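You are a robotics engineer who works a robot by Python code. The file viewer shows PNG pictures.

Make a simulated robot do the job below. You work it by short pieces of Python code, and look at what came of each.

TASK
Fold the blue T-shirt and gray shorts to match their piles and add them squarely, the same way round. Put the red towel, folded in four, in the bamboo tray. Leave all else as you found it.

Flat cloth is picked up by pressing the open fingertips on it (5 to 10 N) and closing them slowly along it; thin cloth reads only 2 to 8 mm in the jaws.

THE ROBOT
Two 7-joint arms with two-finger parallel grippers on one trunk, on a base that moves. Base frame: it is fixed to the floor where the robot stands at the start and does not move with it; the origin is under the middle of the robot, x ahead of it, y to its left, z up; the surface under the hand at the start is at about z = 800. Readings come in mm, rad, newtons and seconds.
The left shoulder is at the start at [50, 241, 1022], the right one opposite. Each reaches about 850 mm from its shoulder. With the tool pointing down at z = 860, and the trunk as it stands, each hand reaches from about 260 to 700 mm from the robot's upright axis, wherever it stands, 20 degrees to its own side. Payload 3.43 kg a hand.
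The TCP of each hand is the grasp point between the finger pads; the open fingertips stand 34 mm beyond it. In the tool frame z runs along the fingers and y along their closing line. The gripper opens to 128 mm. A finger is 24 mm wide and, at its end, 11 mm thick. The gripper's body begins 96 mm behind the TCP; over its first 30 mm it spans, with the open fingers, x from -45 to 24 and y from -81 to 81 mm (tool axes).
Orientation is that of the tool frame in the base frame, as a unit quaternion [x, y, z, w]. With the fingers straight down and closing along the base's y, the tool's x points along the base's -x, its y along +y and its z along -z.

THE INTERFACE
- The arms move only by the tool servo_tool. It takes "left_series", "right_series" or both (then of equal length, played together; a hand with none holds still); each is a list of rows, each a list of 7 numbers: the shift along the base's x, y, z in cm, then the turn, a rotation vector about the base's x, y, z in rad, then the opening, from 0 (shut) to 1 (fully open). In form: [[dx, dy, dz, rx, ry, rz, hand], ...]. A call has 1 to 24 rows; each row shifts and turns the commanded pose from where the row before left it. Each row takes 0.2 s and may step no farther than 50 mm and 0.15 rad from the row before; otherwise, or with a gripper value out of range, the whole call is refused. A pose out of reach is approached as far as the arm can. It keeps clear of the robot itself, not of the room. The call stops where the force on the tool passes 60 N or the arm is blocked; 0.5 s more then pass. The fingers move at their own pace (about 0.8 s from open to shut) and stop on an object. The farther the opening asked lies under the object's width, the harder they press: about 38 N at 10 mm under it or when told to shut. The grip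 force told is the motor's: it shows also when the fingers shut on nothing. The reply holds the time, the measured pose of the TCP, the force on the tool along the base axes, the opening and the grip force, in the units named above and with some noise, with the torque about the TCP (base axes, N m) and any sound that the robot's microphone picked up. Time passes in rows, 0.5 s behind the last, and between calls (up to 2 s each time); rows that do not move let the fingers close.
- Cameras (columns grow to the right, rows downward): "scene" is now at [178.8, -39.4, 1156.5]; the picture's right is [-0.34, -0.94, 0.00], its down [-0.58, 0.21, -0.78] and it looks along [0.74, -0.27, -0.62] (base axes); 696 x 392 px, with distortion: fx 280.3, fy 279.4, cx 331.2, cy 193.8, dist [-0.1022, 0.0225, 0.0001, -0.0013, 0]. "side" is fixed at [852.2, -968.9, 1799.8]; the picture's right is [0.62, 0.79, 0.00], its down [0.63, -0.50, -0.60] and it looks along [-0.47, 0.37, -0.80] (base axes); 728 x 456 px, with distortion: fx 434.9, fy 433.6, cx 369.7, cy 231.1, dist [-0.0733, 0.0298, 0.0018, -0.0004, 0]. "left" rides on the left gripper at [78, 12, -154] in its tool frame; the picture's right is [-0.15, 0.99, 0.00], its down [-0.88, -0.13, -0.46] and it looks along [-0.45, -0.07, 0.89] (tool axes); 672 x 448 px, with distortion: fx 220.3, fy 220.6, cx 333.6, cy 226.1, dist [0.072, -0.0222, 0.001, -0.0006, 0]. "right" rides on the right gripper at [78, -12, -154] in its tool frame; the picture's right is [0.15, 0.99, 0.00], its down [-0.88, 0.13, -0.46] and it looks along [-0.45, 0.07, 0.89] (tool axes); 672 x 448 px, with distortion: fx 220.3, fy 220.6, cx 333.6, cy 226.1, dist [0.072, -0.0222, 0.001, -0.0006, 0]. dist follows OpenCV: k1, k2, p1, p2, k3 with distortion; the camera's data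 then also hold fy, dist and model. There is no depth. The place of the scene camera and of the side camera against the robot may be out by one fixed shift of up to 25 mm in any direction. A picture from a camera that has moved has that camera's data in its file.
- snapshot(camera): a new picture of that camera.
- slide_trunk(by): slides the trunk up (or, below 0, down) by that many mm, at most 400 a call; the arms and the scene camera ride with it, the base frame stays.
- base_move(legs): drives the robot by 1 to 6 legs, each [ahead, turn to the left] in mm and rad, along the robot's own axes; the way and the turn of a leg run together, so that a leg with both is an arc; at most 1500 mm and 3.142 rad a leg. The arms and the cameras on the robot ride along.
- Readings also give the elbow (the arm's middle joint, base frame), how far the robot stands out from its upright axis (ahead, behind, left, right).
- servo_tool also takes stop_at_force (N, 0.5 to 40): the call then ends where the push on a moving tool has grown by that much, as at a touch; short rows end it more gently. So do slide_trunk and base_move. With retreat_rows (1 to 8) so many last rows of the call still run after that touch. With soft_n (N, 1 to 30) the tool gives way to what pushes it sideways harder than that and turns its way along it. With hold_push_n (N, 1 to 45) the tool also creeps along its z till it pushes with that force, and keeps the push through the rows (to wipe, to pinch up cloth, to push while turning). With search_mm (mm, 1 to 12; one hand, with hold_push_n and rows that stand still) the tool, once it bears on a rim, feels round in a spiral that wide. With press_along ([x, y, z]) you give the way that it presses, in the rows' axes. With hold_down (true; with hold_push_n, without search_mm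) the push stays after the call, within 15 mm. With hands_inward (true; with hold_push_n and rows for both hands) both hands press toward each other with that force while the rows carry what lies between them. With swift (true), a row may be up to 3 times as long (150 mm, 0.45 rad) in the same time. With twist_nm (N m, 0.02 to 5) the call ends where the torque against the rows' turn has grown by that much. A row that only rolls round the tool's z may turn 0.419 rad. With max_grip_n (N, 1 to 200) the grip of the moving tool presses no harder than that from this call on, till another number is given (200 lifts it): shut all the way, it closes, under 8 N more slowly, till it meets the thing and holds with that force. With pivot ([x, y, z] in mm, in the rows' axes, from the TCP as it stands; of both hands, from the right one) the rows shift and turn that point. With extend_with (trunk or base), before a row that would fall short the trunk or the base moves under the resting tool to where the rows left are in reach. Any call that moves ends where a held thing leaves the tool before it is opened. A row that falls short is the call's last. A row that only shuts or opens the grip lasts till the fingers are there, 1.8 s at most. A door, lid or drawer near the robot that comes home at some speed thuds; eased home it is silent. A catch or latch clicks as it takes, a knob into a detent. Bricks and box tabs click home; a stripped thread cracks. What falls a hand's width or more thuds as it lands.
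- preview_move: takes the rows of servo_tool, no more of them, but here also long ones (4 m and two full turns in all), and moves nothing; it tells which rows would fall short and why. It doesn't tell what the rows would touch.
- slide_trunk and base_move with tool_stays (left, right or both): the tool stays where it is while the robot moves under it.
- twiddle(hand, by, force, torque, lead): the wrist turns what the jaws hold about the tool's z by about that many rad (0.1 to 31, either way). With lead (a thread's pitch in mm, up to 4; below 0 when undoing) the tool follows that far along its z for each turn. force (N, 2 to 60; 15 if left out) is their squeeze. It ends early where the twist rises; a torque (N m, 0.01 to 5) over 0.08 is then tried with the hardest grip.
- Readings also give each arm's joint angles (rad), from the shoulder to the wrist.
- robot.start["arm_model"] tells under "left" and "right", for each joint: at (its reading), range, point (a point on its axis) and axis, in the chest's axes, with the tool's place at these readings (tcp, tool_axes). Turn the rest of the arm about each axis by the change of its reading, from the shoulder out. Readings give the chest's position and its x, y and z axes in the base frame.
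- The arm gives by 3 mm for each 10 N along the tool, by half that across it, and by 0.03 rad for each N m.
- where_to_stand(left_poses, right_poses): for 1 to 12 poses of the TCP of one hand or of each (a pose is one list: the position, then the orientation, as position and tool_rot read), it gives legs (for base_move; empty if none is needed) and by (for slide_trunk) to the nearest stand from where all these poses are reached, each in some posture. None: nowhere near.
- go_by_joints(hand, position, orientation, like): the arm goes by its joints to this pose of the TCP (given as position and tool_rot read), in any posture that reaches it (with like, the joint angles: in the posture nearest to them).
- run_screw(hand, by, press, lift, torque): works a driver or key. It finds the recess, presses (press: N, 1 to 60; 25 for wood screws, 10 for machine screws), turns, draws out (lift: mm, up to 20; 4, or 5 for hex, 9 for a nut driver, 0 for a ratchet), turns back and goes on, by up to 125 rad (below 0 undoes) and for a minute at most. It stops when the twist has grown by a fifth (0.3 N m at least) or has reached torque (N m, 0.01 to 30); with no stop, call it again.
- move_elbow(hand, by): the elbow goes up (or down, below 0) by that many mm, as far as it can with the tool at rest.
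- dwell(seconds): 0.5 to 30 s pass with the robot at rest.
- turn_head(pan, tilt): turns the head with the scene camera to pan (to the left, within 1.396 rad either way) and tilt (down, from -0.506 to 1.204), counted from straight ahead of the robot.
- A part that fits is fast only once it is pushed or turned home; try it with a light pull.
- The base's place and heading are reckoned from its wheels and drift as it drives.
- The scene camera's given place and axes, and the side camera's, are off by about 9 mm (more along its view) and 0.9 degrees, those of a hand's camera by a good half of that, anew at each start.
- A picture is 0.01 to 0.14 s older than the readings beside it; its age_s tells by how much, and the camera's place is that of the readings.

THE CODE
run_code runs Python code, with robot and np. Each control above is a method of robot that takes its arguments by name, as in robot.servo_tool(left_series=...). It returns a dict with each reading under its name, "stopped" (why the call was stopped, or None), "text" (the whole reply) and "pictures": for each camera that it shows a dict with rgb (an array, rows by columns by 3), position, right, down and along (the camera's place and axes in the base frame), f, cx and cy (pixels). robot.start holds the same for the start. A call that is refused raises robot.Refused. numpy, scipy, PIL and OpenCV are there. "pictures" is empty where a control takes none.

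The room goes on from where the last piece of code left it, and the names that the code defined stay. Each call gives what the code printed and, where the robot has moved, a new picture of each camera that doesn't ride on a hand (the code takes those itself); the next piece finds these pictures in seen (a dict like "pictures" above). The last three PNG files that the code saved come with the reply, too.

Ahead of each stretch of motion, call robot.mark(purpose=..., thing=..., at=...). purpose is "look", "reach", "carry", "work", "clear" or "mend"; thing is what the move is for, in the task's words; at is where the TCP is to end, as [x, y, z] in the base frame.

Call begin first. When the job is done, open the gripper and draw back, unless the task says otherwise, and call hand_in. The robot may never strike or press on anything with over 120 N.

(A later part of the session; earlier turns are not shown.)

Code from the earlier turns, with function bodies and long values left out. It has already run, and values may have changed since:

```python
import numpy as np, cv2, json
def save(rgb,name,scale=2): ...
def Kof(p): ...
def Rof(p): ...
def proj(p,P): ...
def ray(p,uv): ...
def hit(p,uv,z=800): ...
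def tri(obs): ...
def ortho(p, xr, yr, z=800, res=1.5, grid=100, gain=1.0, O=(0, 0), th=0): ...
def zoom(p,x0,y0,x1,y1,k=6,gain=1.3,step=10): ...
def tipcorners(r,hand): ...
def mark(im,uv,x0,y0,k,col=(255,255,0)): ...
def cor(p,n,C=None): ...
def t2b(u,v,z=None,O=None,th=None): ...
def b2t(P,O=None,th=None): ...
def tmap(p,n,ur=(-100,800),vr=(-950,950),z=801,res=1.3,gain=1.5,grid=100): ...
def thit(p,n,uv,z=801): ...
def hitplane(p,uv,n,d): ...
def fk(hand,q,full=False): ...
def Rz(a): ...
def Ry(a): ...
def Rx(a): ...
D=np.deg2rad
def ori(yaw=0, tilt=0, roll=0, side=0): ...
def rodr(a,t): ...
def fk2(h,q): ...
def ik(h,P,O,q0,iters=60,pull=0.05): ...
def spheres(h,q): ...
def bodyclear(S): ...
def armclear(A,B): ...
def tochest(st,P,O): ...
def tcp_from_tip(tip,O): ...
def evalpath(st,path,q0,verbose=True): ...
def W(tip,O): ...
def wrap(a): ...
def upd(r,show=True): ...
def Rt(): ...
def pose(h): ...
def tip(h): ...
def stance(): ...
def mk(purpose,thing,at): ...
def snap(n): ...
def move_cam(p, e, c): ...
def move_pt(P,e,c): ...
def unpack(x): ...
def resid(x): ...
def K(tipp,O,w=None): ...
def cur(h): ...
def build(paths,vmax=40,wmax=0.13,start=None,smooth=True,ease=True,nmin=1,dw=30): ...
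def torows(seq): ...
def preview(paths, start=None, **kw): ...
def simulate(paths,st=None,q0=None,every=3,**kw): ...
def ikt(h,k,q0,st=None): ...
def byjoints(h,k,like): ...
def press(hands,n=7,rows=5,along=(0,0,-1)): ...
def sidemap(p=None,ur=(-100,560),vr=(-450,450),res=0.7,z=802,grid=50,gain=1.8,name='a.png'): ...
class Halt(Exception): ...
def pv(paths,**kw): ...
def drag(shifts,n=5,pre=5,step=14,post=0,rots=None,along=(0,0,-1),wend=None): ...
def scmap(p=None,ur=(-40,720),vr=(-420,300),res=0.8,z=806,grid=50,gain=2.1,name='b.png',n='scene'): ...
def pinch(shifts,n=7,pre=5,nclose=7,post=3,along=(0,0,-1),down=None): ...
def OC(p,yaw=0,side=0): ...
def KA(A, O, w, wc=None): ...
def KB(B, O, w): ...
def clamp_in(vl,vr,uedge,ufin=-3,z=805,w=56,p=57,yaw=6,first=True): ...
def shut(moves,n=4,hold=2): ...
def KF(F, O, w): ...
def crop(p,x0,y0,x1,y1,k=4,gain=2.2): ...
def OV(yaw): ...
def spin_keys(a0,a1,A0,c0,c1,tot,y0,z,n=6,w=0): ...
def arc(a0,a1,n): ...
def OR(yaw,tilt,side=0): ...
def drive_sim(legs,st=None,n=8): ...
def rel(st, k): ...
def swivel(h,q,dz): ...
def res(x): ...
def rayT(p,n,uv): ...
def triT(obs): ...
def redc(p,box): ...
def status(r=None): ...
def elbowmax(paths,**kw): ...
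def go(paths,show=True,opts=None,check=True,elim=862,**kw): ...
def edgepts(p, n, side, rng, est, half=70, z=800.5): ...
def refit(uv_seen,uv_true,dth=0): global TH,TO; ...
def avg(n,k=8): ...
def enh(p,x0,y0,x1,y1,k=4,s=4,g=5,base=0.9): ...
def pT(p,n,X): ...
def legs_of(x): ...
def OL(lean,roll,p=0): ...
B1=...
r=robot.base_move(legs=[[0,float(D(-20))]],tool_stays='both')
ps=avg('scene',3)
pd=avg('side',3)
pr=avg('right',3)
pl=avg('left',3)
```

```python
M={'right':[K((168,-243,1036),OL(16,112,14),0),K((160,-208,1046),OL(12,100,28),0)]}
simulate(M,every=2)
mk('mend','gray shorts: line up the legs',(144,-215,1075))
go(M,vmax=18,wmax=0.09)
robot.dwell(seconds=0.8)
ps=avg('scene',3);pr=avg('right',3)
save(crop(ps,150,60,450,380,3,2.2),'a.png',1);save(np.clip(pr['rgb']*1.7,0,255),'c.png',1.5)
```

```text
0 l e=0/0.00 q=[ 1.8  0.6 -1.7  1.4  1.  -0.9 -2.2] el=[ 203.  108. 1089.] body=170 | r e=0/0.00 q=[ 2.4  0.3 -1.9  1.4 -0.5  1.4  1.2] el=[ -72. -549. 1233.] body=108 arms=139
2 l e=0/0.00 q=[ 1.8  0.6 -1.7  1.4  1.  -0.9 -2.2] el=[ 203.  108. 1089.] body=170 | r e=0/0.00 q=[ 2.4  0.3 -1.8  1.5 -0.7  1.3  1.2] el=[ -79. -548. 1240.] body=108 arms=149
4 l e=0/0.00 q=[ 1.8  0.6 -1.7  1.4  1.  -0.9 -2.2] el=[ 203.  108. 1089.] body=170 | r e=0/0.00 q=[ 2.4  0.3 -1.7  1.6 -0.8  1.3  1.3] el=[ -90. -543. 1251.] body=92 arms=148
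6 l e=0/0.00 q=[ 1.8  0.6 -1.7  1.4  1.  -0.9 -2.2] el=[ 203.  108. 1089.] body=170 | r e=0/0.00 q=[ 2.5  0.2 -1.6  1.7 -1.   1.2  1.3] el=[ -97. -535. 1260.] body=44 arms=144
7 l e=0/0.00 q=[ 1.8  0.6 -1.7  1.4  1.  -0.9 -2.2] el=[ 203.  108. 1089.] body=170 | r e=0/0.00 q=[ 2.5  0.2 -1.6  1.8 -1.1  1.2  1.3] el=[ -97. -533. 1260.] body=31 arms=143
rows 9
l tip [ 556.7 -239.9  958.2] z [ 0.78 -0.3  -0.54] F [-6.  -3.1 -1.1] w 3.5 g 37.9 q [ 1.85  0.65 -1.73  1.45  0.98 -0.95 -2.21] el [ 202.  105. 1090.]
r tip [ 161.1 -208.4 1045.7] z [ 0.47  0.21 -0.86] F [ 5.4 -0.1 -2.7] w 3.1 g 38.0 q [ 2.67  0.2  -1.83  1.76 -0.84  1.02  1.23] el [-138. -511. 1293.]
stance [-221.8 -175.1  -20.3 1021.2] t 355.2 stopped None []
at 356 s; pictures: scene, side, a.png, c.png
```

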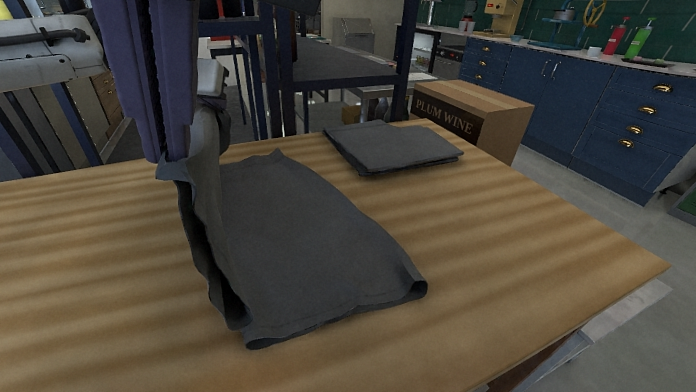

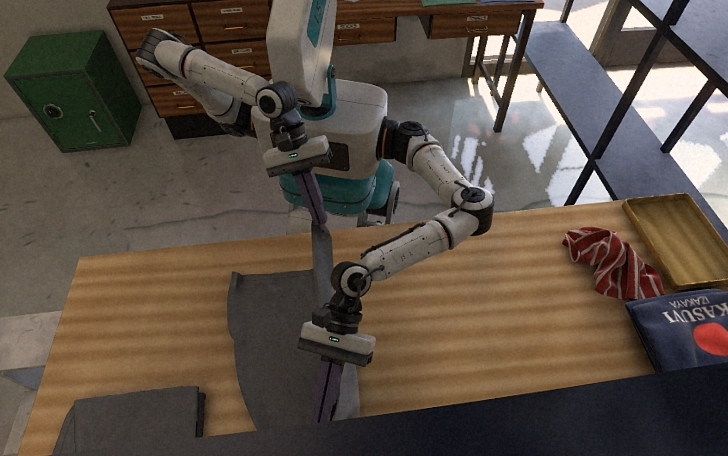

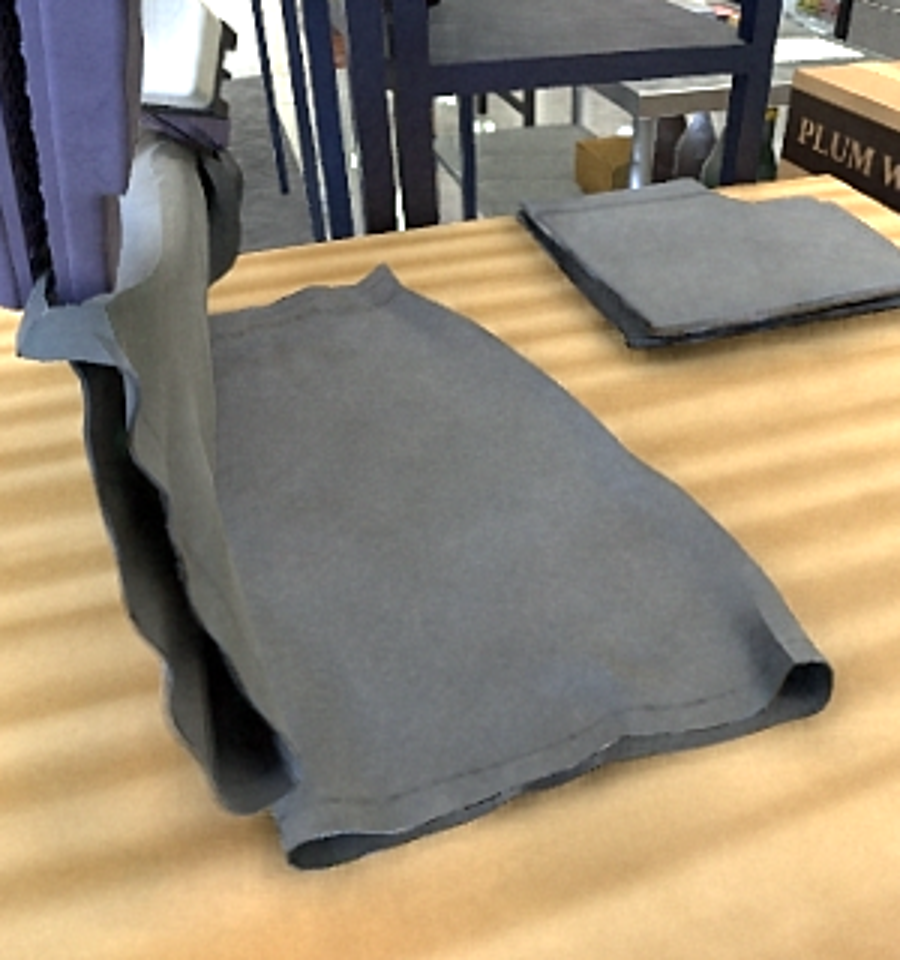

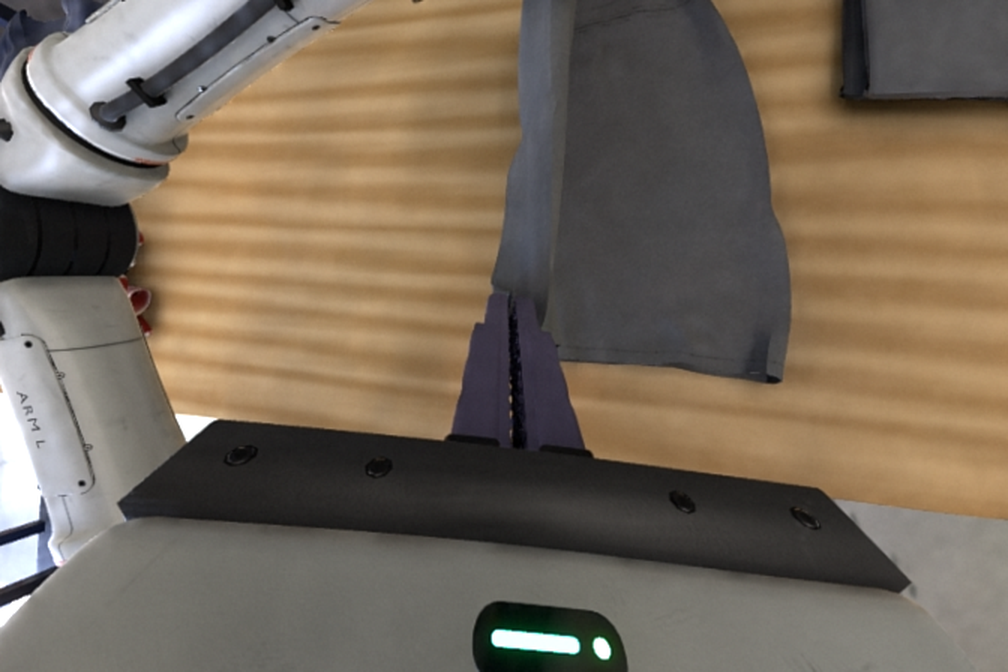

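```python
B2={'right':[K((161,-213,1021),OL(12,100,28),0),K((162,-266,990),OL(12,106,28),0),K((163,-333,940),OL(12,114,28),0),K((163,-394,877),OL(10,122,28),0),K((162,-428,826),OL(8,128,28),0)],
    'left':[K((557,-243,952),ori(-21,57,188),0),K((557,-266,938),ori(-22,57,194),0),K((557,-300,907),ori(-23,57,203),0),K((557,-334,864),ori(-24,57,212),0),K((557,-352,830),ori(-25,57,218),0)]}
print([np.linalg.norm(a[0]-b[0]).round() for a,b in zip(B2['right'],B2['left'])],np.linalg.norm(tip('left')-tip('right')))
mk('work','gray shorts: fold in half lengthwise',(146,-433,856))
go(B2,vmax=24)
ps=avg('scene',4);pd=avg('side',4);pr=avg('right',3);pl=avg('left',3)
scmap(ps,ur=(60,700),vr=(-620,-60),res=0.7,z=808,name='a.png');save(np.clip(pr['rgb']*1.7,0,255),'c.png',1.5);save(np.clip(pl['rgb']*1.7,0,255),'b.png',1.5)
```

```text
[np.float64(403.0), np.float64(398.0), np.float64(397.0), np.float64(399.0), np.float64(402.0)] 406.4028321777716
rows 15
l tip [ 551.1 -356.9  829.4] z [ 0.76 -0.35 -0.55] F [-15.7  -6.7  -0.3] w 3.5 g 38.0 q [ 1.67  0.32 -1.9   1.18  0.8  -0.76 -2.51] el [ 217.    1. 1044.]
r tip [ 167.2 -425.8  830.8] z [ 0.48  0.15 -0.86] F [13.1  6.7  1.3] w 3.1 g 38.1 q [ 2.26  0.78 -2.18  2.24 -1.63  0.81  1.74] el [-154. -678. 1161.]
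stance [-221.8 -175.1  -20.3 1021.3] t 359.7 stopped None []
at 360 s; pictures: scene, side, a.png, c.png, b.png
```

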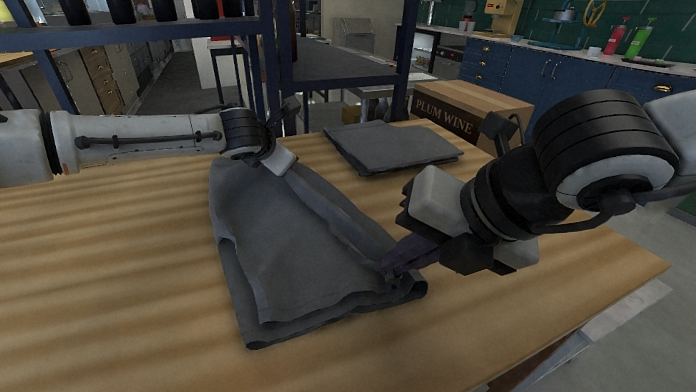

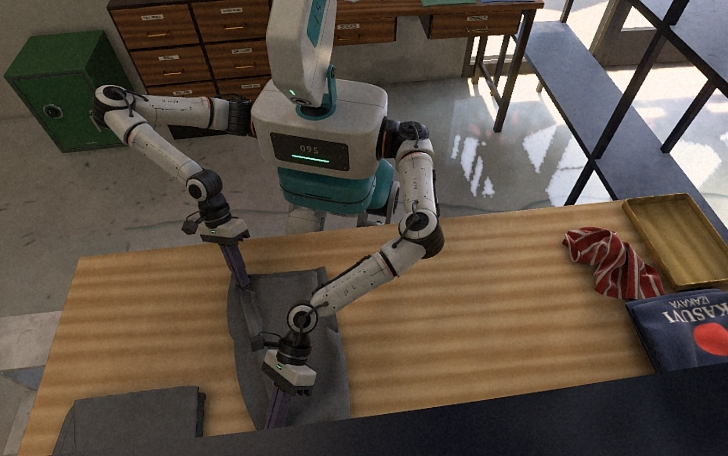

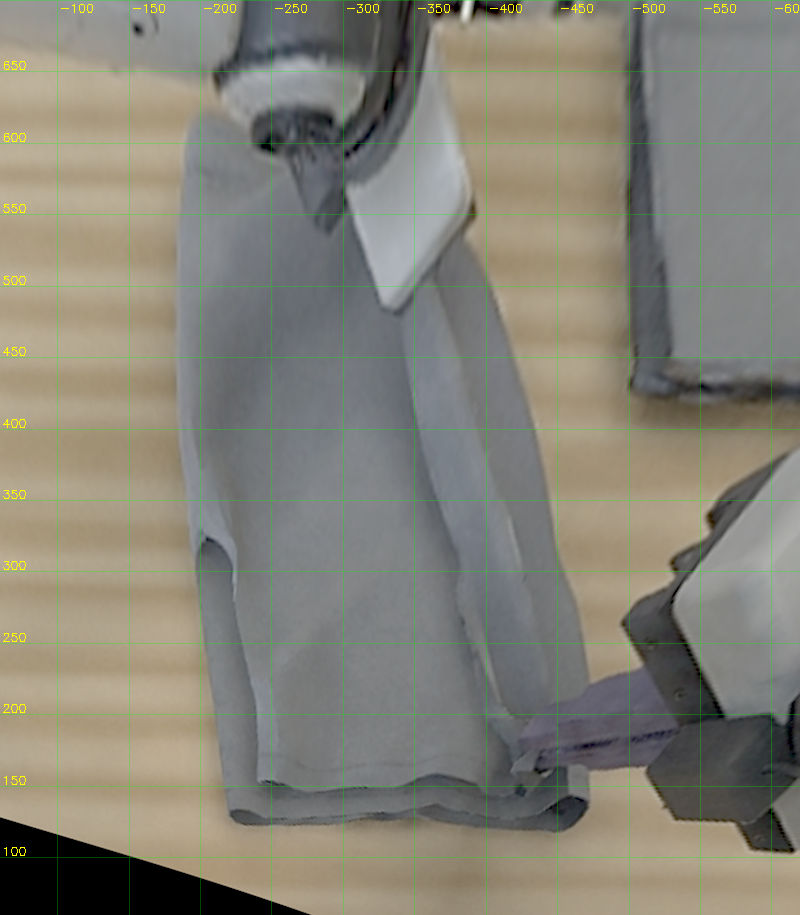

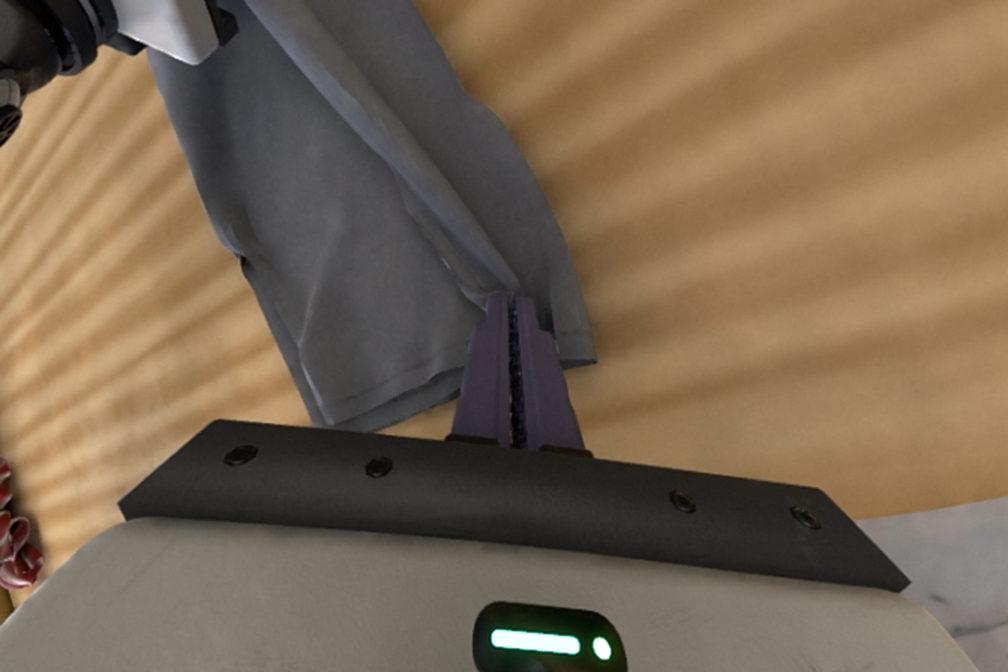

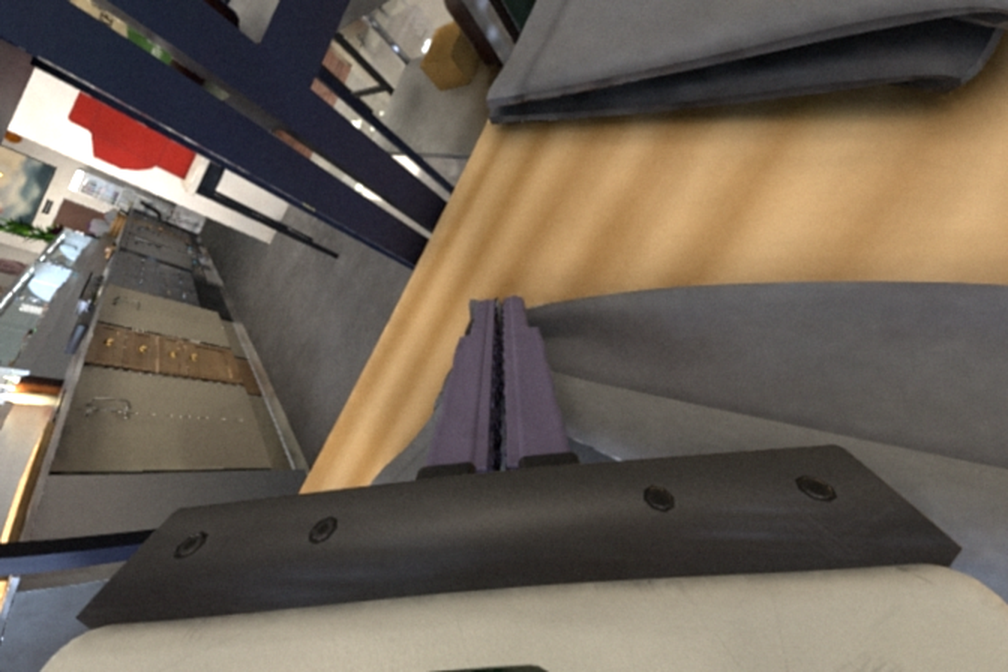

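```python
tl,Ol=tip('left'),pose('left')[1];tr,Or=tip('right'),pose('right')[1]
Rl={'left':[K(tl+[0,0,-3],Ol,24),K(tl-22*Ol[:,2]+[0,0,12],Ol,34),K((500,-315,880),ori(-24,50,212),44)],
    'right':[K(tr+[0,-4,-3],Or,24),K(tr-28*Or[:,2]+[0,-8,4],Or,34),K((190,-430,892),OL(8,135,24),44)]}
mk('clear','gray shorts',(176,-435,922))
go(Rl,vmax=25,dw=12)
ps=avg('scene',4);pd=avg('side',4);pr=avg('right',3);pl=avg('left',3)
scmap(ps,ur=(60,700),vr=(-620,-60),res=0.7,z=808,name='a.png');save(np.clip(pr['rgb']*1.7,0,255),'c.png',1.5);save(np.clip(pl['rgb']*1.7,0,255),'b.png',1.5)
```

```text
rows 7
l tip [ 507.7 -308.8  879. ] z [ 0.7  -0.31 -0.64] F [-0.8 -2.6 -1. ] w 42.3 g 0.0 q [ 1.82  0.48 -1.84  1.44  1.01 -0.95 -2.54] el [ 211.   54. 1085.]
r tip [ 183.5 -431.4  887.7] z [ 0.37  0.13 -0.92] F [-2.1  0.3 -0.6] w 42.3 g 0.1 q [ 2.32  0.69 -2.08  2.   -1.24  1.01  1.6 ] el [-143. -659. 1185.]
stance [-221.8 -175.1  -20.3 1021.3] t 361.6 stopped None []
at 362 s; pictures: scene, side, a.png, c.png, b.png
```

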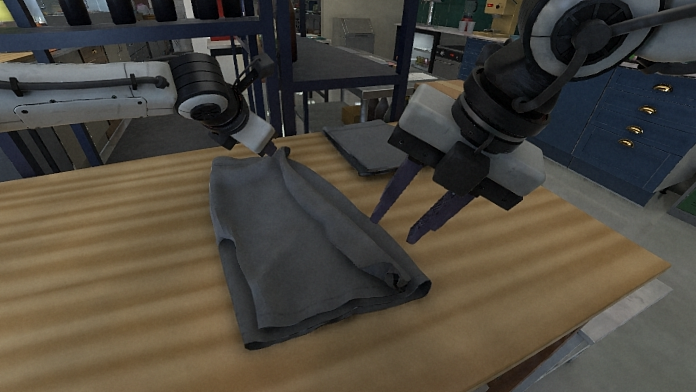

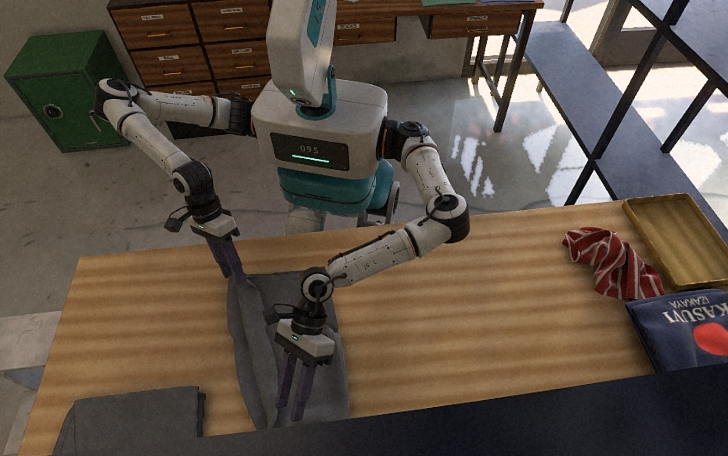

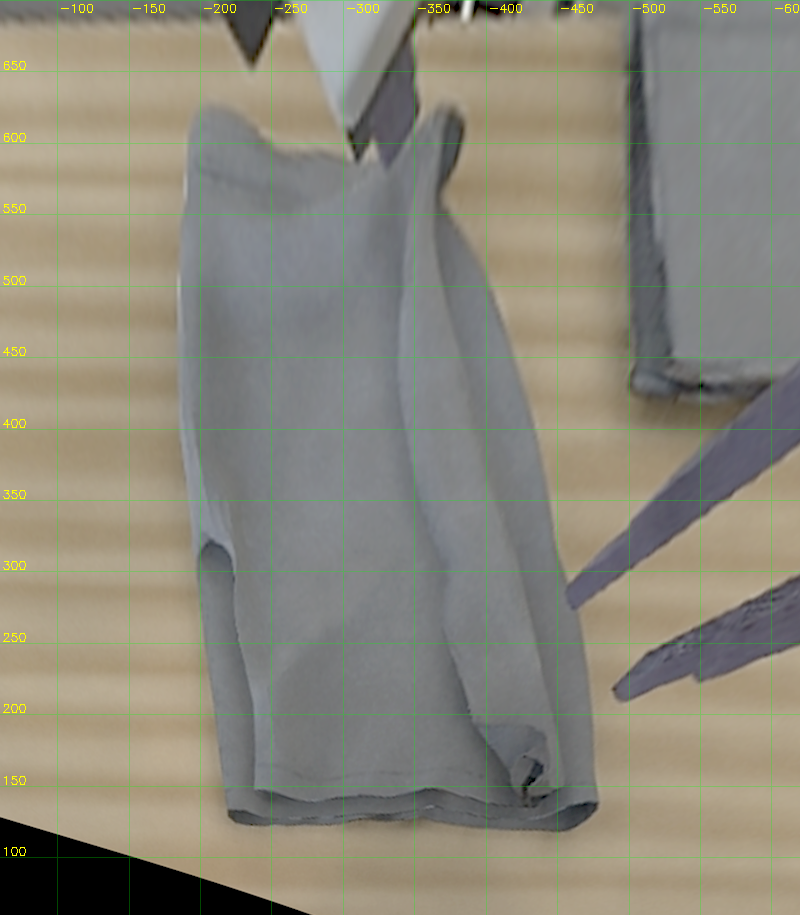

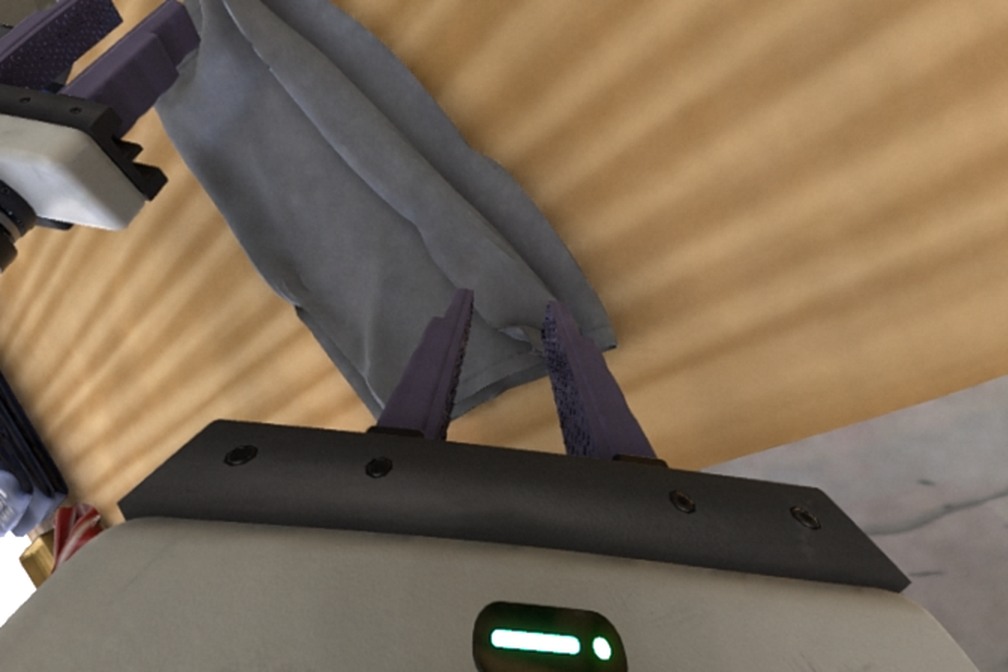

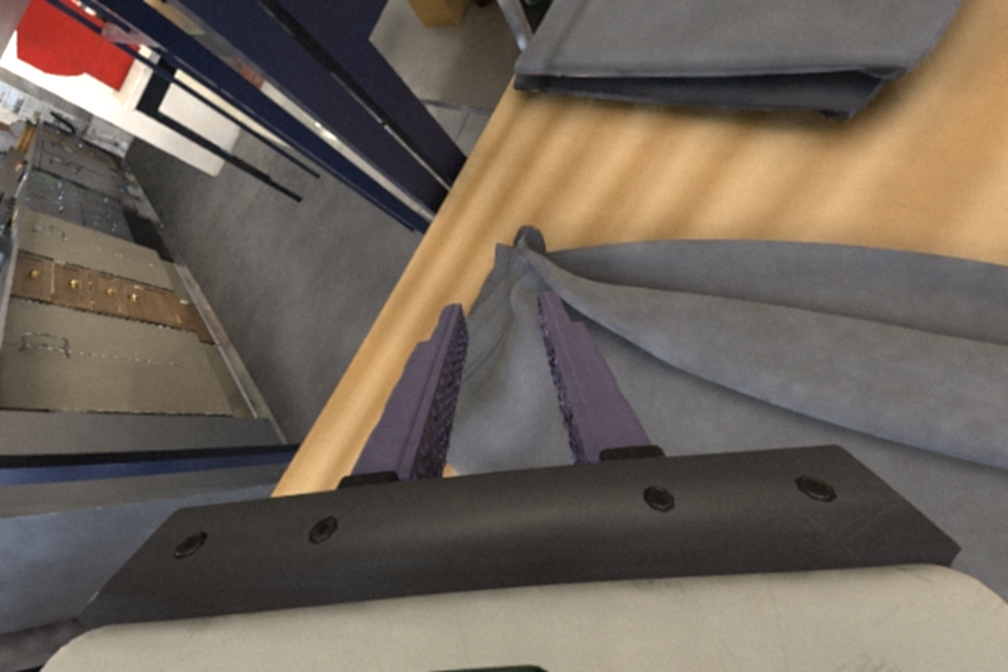

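```python
Ob=OL(0,168)
Br={'right':[K((270,-360,872),OL(2,160,6),110),K((302,-330,832),Ob,128),K((303,-334,811),Ob,128),K((314,-390,811),Ob,128),K((324,-450,814),Ob,128),K((328,-478,828),Ob,128),K((322,-488,868),Ob,128)],
    'left':[K((470,-215,900),ori(-20,42,185),44),K((440,-150,905),ori(-14,34,160),44),K((430,-138,905),ori(-12,31,152),44),K((415,-138,903),ori(-10,27,140),44),K((400,-145,900),ori(-8,23,128),44),K((392,-152,898),ori(-6,20,120),44),K((385,-160,895),ori(-4,17,110),44)]}
simulate(Br,every=3,vmax=22,dw=30)
mk('mend','gray shorts: turned-back side strip',(322,-488,902))
go(Br,vmax=22,dw=30)
ps=avg('scene',4);pd=avg('side',4);pr=avg('right',3);pl=avg('left',3)
scmap(ps,ur=(60,700),vr=(-620,-60),res=0.7,z=808,name='a.png');save(np.clip(pr['rgb']*1.7,0,255),'c.png',1.5);save(np.clip(pl['rgb']*1.7,0,255),'b.png',1.5)
```

```text
0 l e=0/0.00 q=[ 1.8  0.5 -1.8  1.4  1.  -1.  -2.5] el=[ 212.   54. 1084.] body=151 | r e=0/0.00 q=[ 2.3  0.7 -2.   2.  -1.3  1.   1.6] el=[-142. -663. 1175.] body=170 arms=169
3 l e=0/0.00 q=[ 1.8  0.6 -1.8  1.5  1.1 -1.1 -2.4] el=[ 208.   84. 1087.] body=161 | r e=0/0.00 q=[ 2.1  0.5 -1.9  1.8 -1.2  1.2  1.8] el=[ -77. -623. 1169.] body=144 arms=124
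6 l e=0/0.00 q=[ 1.8  0.7 -1.7  1.6  1.1 -1.2 -2.2] el=[ 199.  124. 1085.] body=176 | r e=0/0.00 q=[ 2.   0.2 -1.9  1.3 -1.1  1.4  1.9] el=[ -10. -553. 1152.] body=108 arms=61
9 l e=0/0.00 q=[ 1.8  0.8 -1.6  1.7  1.2 -1.3 -1.9] el=[ 189.  152. 1083.] body=185 | r e=0/0.00 q=[ 1.9 -0.  -1.8  1.  -1.1  1.5  1.9] el=[  26. -495. 1122.] body=83 arms=49
12 l e=0/0.00 q=[ 1.9  0.8 -1.6  1.7  1.3 -1.5 -1.6] el=[ 183.  166. 1082.] body=190 | r e=0/0.00 q=[ 1.8 -0.1 -1.8  0.9 -1.2  1.5  1.9] el=[  39. -477. 1091.] body=78 arms=87
15 l e=0/0.00 q=[ 1.9  0.8 -1.6  1.7  1.4 -1.5 -1.4] el=[ 186.  158. 1085.] body=187 | r e=0/0.00 q=[ 1.8 -0.  -1.8  0.8 -1.2  1.5  1.8] el=[  35. -501. 1083.] body=90 arms=139
18 l e=0/0.00 q=[ 1.9  0.8 -1.6  1.7  1.4 -1.6 -1.1] el=[ 191.  144. 1090.] body=182 | r e=0/0.00 q=[ 1.8  0.  -1.8  0.7 -1.3  1.6  1.6] el=[  31. -518. 1076.] body=97 arms=191
21 l e=0/0.00 q=[ 1.9  0.7 -1.6  1.6  1.5 -1.6 -0.8] el=[ 196.  123. 1097.] body=174 | r e=0/0.00 q=[ 1.8  0.  -1.8  0.6 -1.3  1.7  1.5] el=[  27. -519. 1091.] body=97 arms=208
22 l e=0/0.00 q=[ 1.9  0.7 -1.6  1.6  1.5 -1.6 -0.8] el=[ 197.  120. 1099.] body=173 | r e=0/0.00 q=[ 1.8  0.1 -1.8  0.6 -1.3  1.7  1.5] el=[  26. -519. 1096.] body=97 arms=207
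rows 22
l tip [ 385.9 -159.3  895.4] z [ 0.3  -0.02 -0.95] F [-1.5  0.4  0.7] w 42.3 g 0.1 q [ 1.93  0.69 -1.66  1.58  1.57 -1.59 -0.76] el [ 193.  121. 1107.]
r tip [ 321.4 -488.7  868.3] z [ 0.01 -0.01 -1.  ] F [-0.4  1.3 -0.7] w 127.7 g 0.1 q [ 1.93  0.03 -2.09  0.62 -0.96  1.58  1.51] el [  21. -515. 1120.]
stance [-221.8 -175.1  -20.3 1021.2] t 366.2 stopped None []
at 366 s; pictures: scene, side, a.png, c.png, b.png
```

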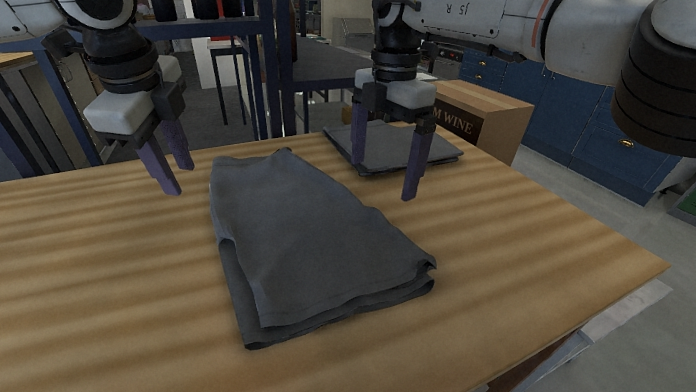

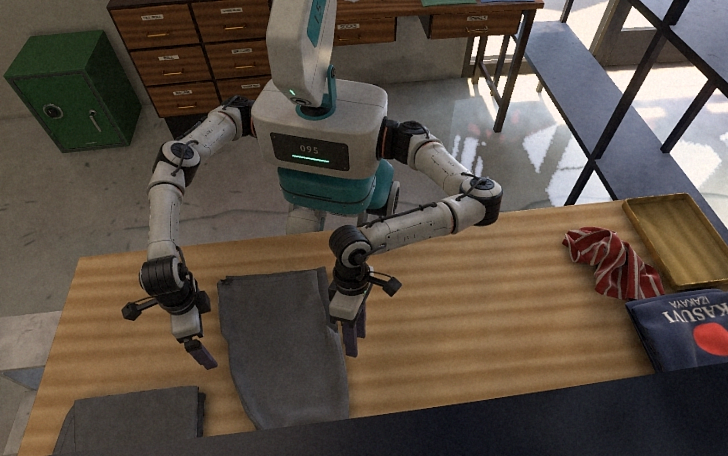

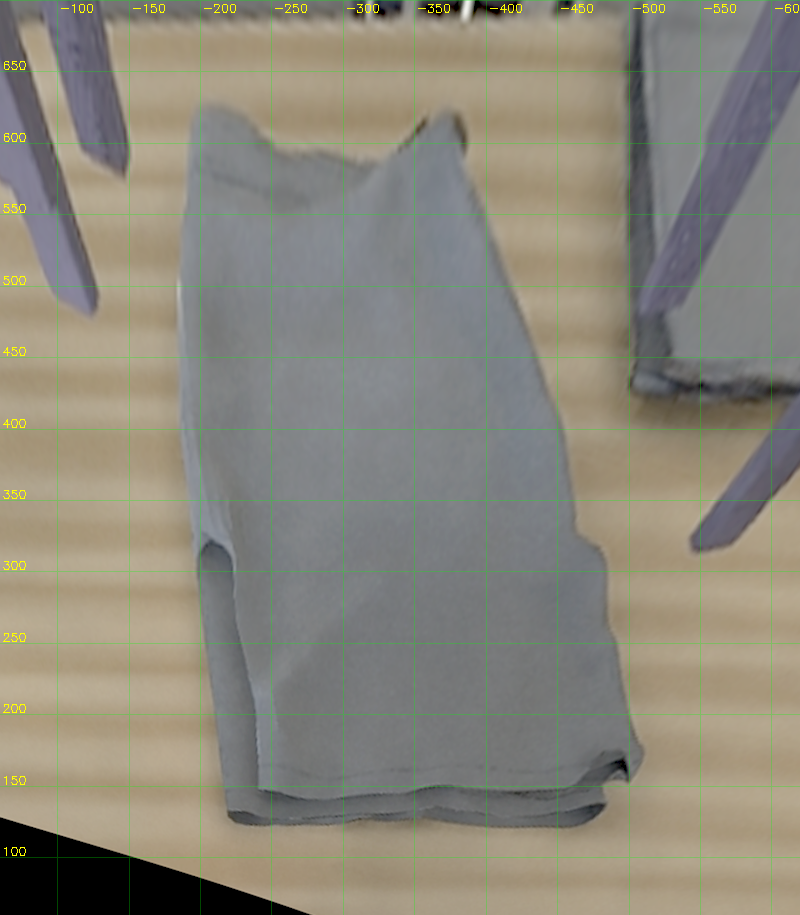

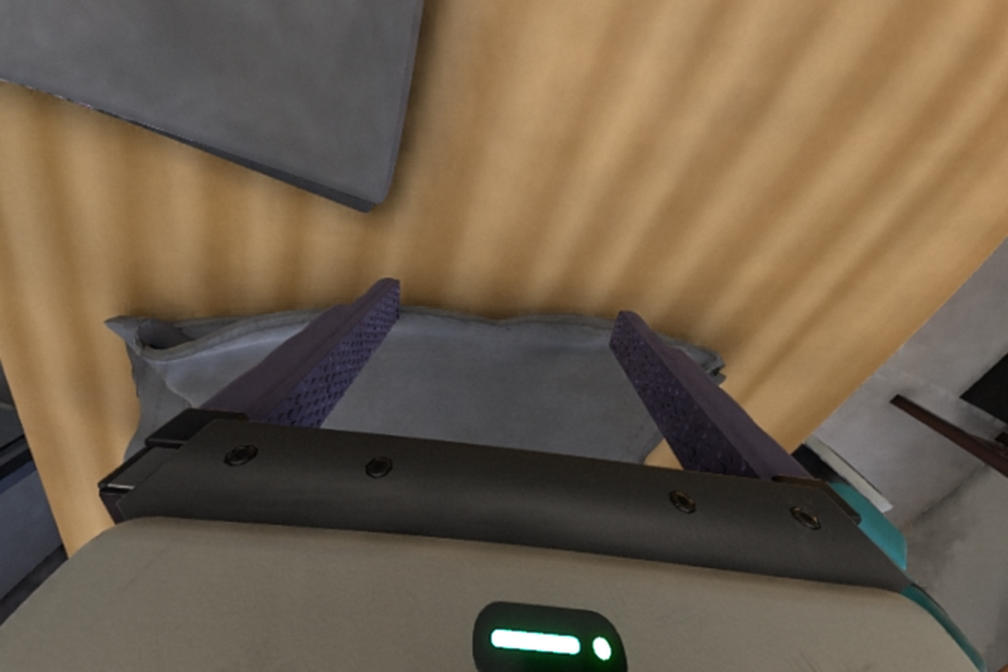

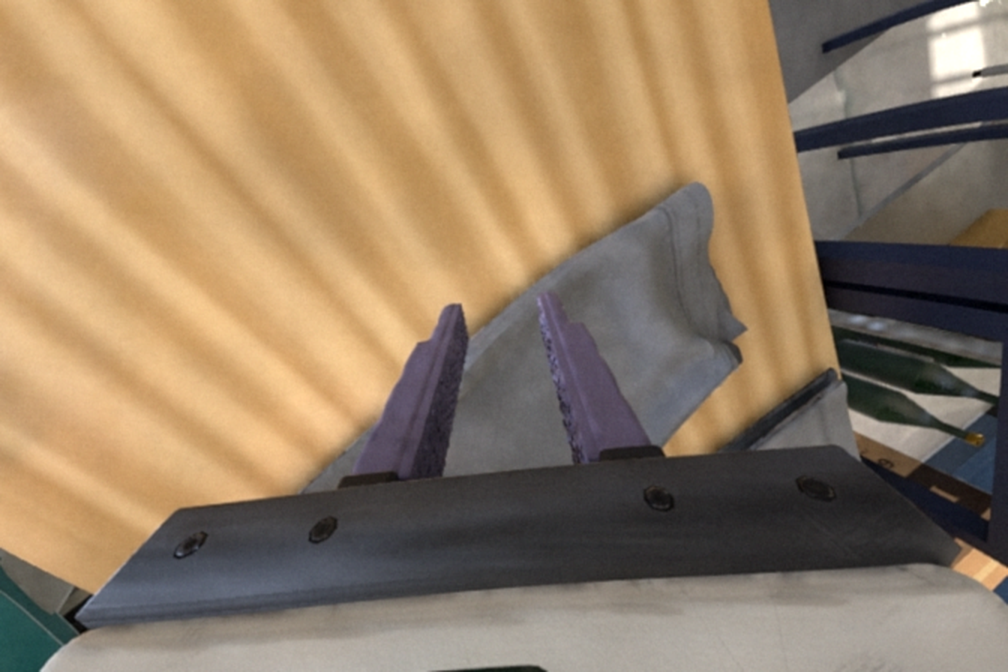

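```python
ps=avg('scene',8);pr=avg('right',8);pl=avg('left',8);pd=avg('side',8)
a=crop(pl,400,105,520,275,5,2.0);b=crop(pr,50,190,170,320,6,2.0);c=crop(ps,200,135,320,195,7,2.2)
save(a,'a.png',1);save(b,'b.png',1);save(c,'c.png',1)
print('lower corner',triT([(pl,'left',(746/1.5,329/1.5)),(pr,'right',(107/1.5,321/1.5))]))
print('upper corner',triT([(pl,'left',(741/1.5,360/1.5)),(pr,'right',(140/1.5,352/1.5)),(ps,'scene',(288,148))]))
print('fold top',triT([(pl,'left',(700/1.5,185/1.5)),(ps,'scene',(217,157))]))
```

```text
lower corner (array([ 592.3, -359.7,  819.4]), [0.0, 0.0])
upper corner (array([ 552.3, -364.5,  841.7]), [5.3, 4.4, 6.5])
fold top (array([ 594.9, -203.5,  818.5]), [3.5, 3.5])
at 366 s; pictures: a.png, b.png, c.png
```

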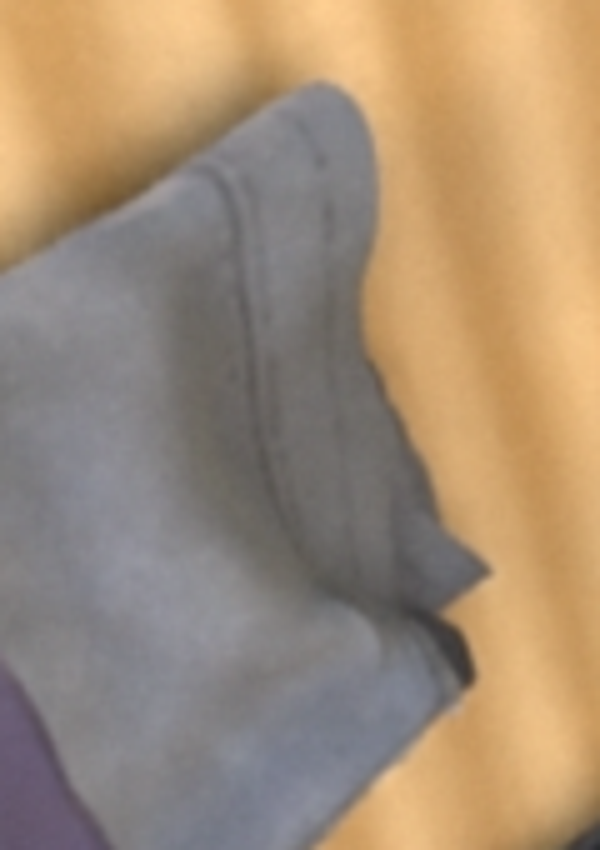

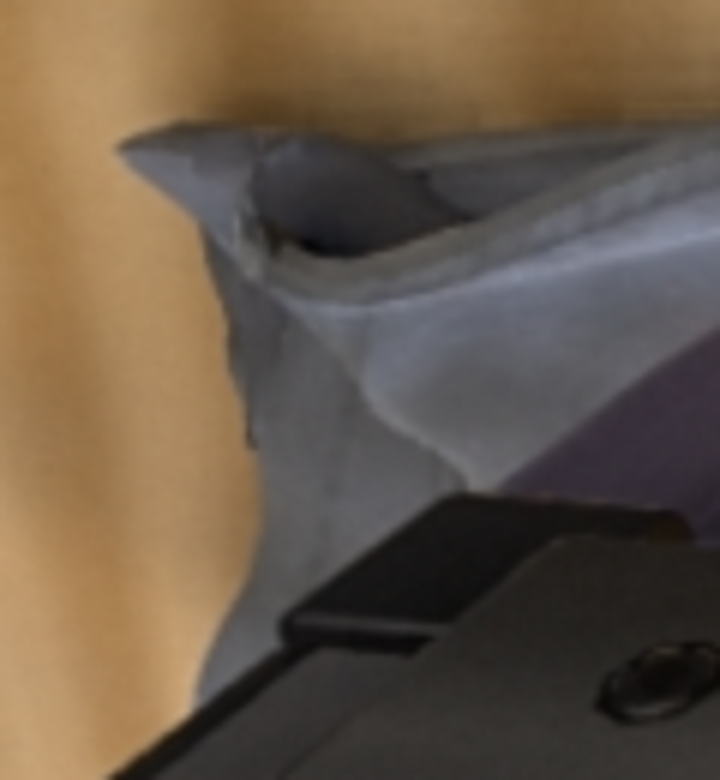

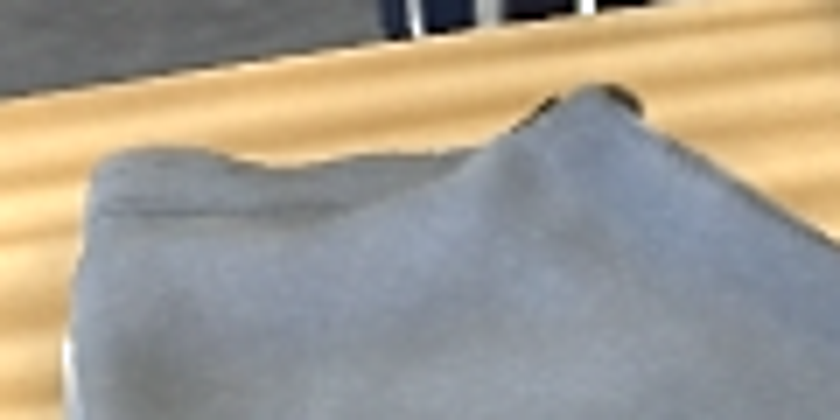

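```python
Pn={'left':[K((335,-228,852),OL(0,4,4),56),K((320,-242,822),OL(0,0),58),K((320,-242,808),OL(0,0),58)],
    'right':[K((320,-440,850),OL(0,176),72),K((320,-425,822),OL(0,180),58),K((320,-425,808),OL(0,180),58)]}
q=simulate(Pn,every=20)
mk('reach','gray shorts: cross-fold line',(320,-242,840))
go(Pn,vmax=30)
pinch({'left':(0,0),'right':(0,0)},n=8,pre=4,nclose=8)
ps=avg('scene',4);pr=avg('right',3);pl=avg('left',3)
save(crop(ps,170,100,480,370,3,2.2),'a.png',1);save(np.clip(pr['rgb']*1.7,0,255),'c.png',1.5);save(np.clip(pl['rgb']*1.7,0,255),'b.png',1.5)
```

```text
0 l e=0/0.00 q=[ 1.9  0.7 -1.7  1.6  1.6 -1.6 -0.8] el=[ 194.  121. 1108.] body=172 | r e=0/0.00 q=[ 1.9  0.  -2.   0.6 -1.   1.6  1.5] el=[  21. -515. 1117.] body=93 arms=207
6 l e=0/0.00 q=[ 1.8  0.4 -1.7  1.4  1.7 -1.6 -0.3] el=[ 215.   40. 1074.] body=146 | r e=0/0.00 q=[ 1.8  0.  -1.9  0.8 -1.2  1.5  1.9] el=[  32. -510. 1086.] body=93 arms=83
rows 6
l tip [ 320.  -243.1  808.3] z [-0. -0. -1.] F [-1.1  0.1  1.1] w 56.3 g 0.0 q [ 1.75  0.44 -1.67  1.36  1.74 -1.58 -0.3 ] el [ 215.   38. 1071.]
r tip [ 320.5 -424.7  808.2] z [-0.  0. -1.] F [-0.9  0.9  1.7] w 58.1 g 0.1 q [ 1.89 -0.04 -2.16  0.74 -0.91  1.44  1.86] el [  31. -495. 1106.]
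stance [-221.8 -175.1  -20.3 1020.6] t 367.9 stopped None []
l tip [ 320.2 -242.7  804.5] z [ 0.   -0.01 -1.  ] F [-0.4  0.8  7.9] w 9.1 g 37.8 q [ 1.74  0.44 -1.66  1.37  1.73 -1.58 -0.3 ] el [ 215.   40. 1067.]
r tip [ 320.5 -424.5  804.9] z [ 0.  0. -1.] F [-1.   1.5  8.5] w 7.0 g 8.1 q [ 1.88 -0.04 -2.15  0.76 -0.92  1.42  1.87] el [  30. -498. 1105.]
stance [-221.8 -175.1  -20.3 1020.6] t 378.9 stopped None []
at 379 s; pictures: scene, side, a.png, c.png, b.png
```

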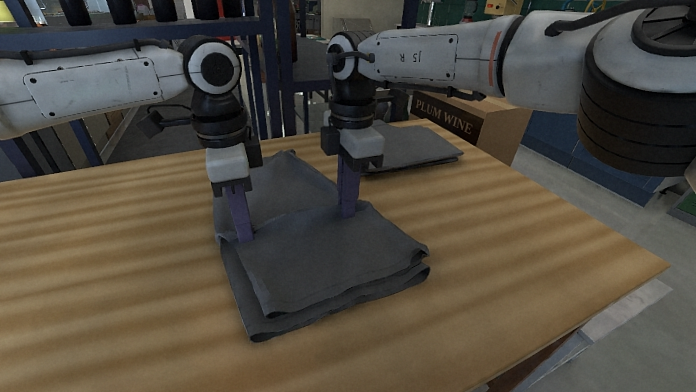

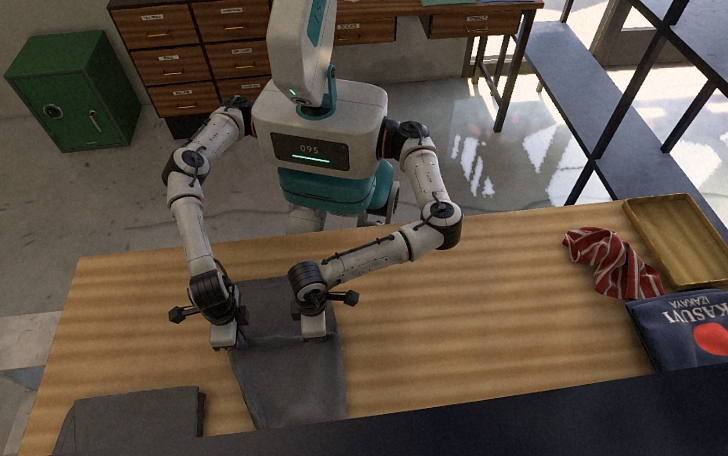

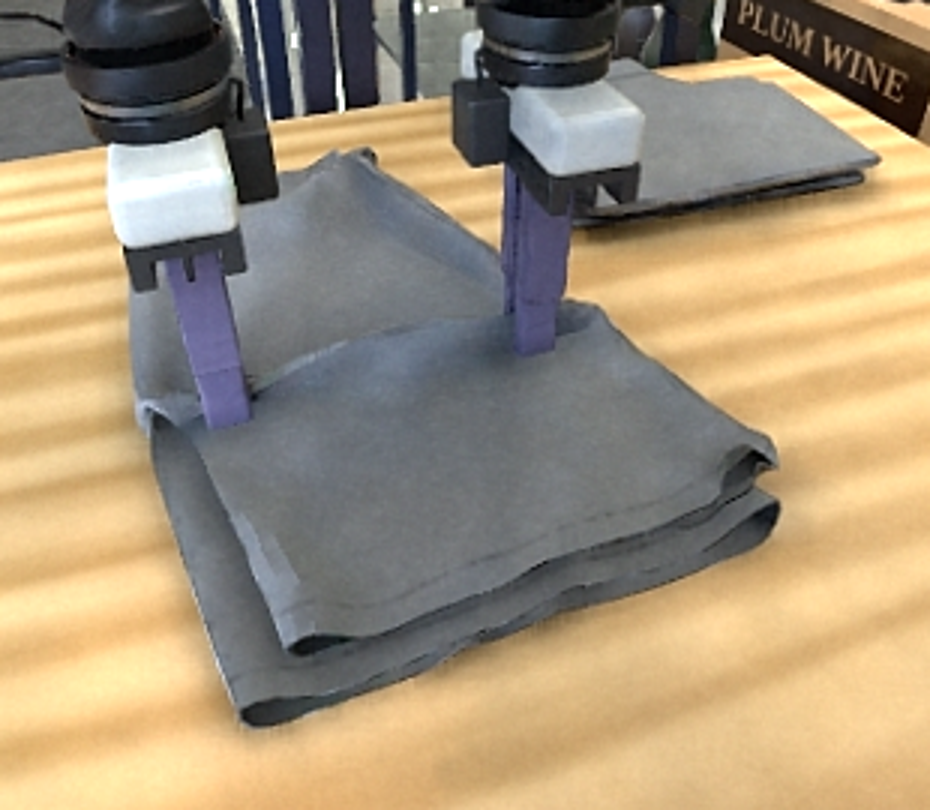

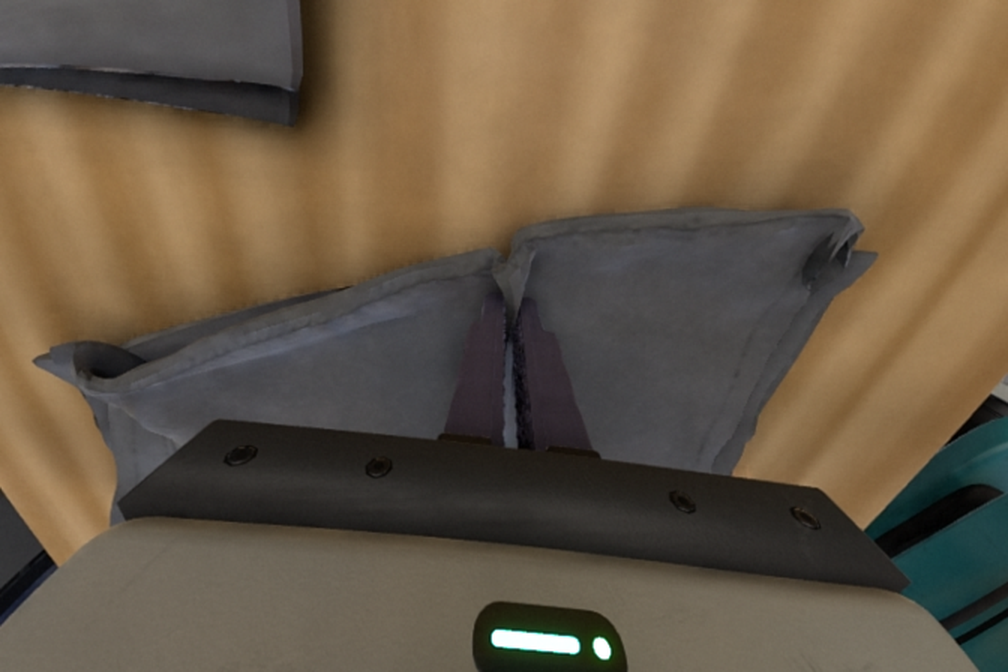

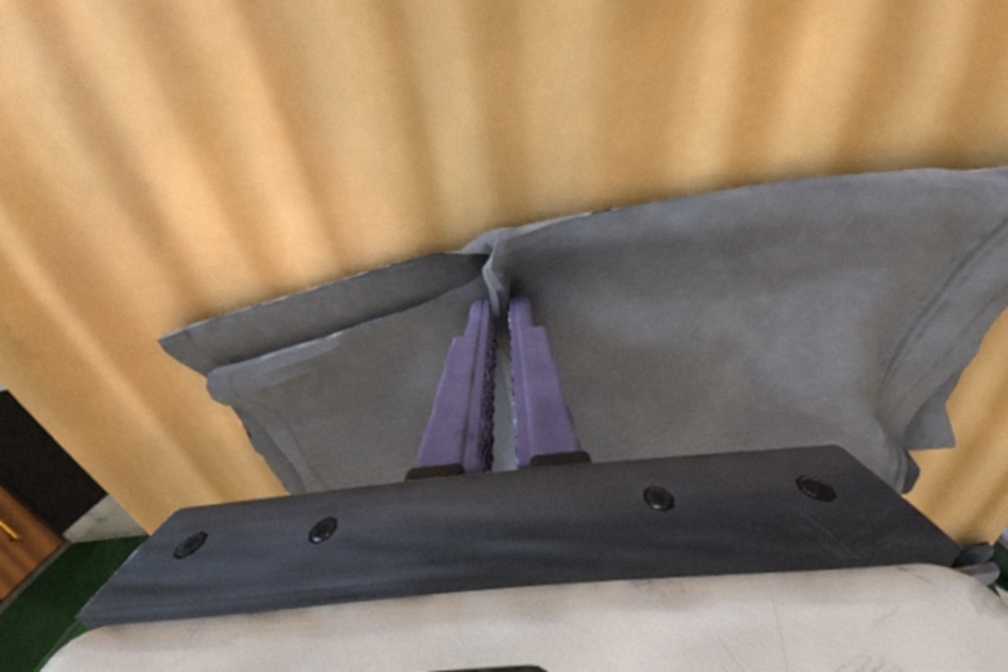

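```python
L1={'left':[K((320,-242,865),OL(0,0,6),0)],'right':[K((320,-424,865),OL(0,180,6),0)]}
mk('carry','gray shorts',(400,-242,1130))
go(L1,vmax=18)
ps=avg('scene',4);pr=avg('right',3);pl=avg('left',3)
save(crop(ps,170,100,480,370,3,2.2),'a.png',1);save(np.clip(pr['rgb']*1.7,0,255),'c.png',1.5);save(np.clip(pl['rgb']*1.7,0,255),'b.png',1.5)
```

```text
rows 5
l tip [ 320.2 -242.   860.1] z [ 0.11  0.   -0.99] F [-1.4 -0.7 -0.5] w 8.8 g 38.0 q [ 1.84  0.45 -1.62  1.45  1.7  -1.65 -0.22] el [ 209.   44. 1096.]
r tip [ 320.1 -424.2  860.8] z [ 0.1 -0.  -1. ] F [-0.3  0.9 -1.3] w 6.6 g 6.7 q [ 2.03  0.05 -2.12  0.94 -0.93  1.38  1.94] el [   8. -517. 1148.]
stance [-221.8 -175.1  -20.3 1020.6] t 380.4 stopped None []
at 380 s; pictures: scene, side, a.png, c.png, b.png
```

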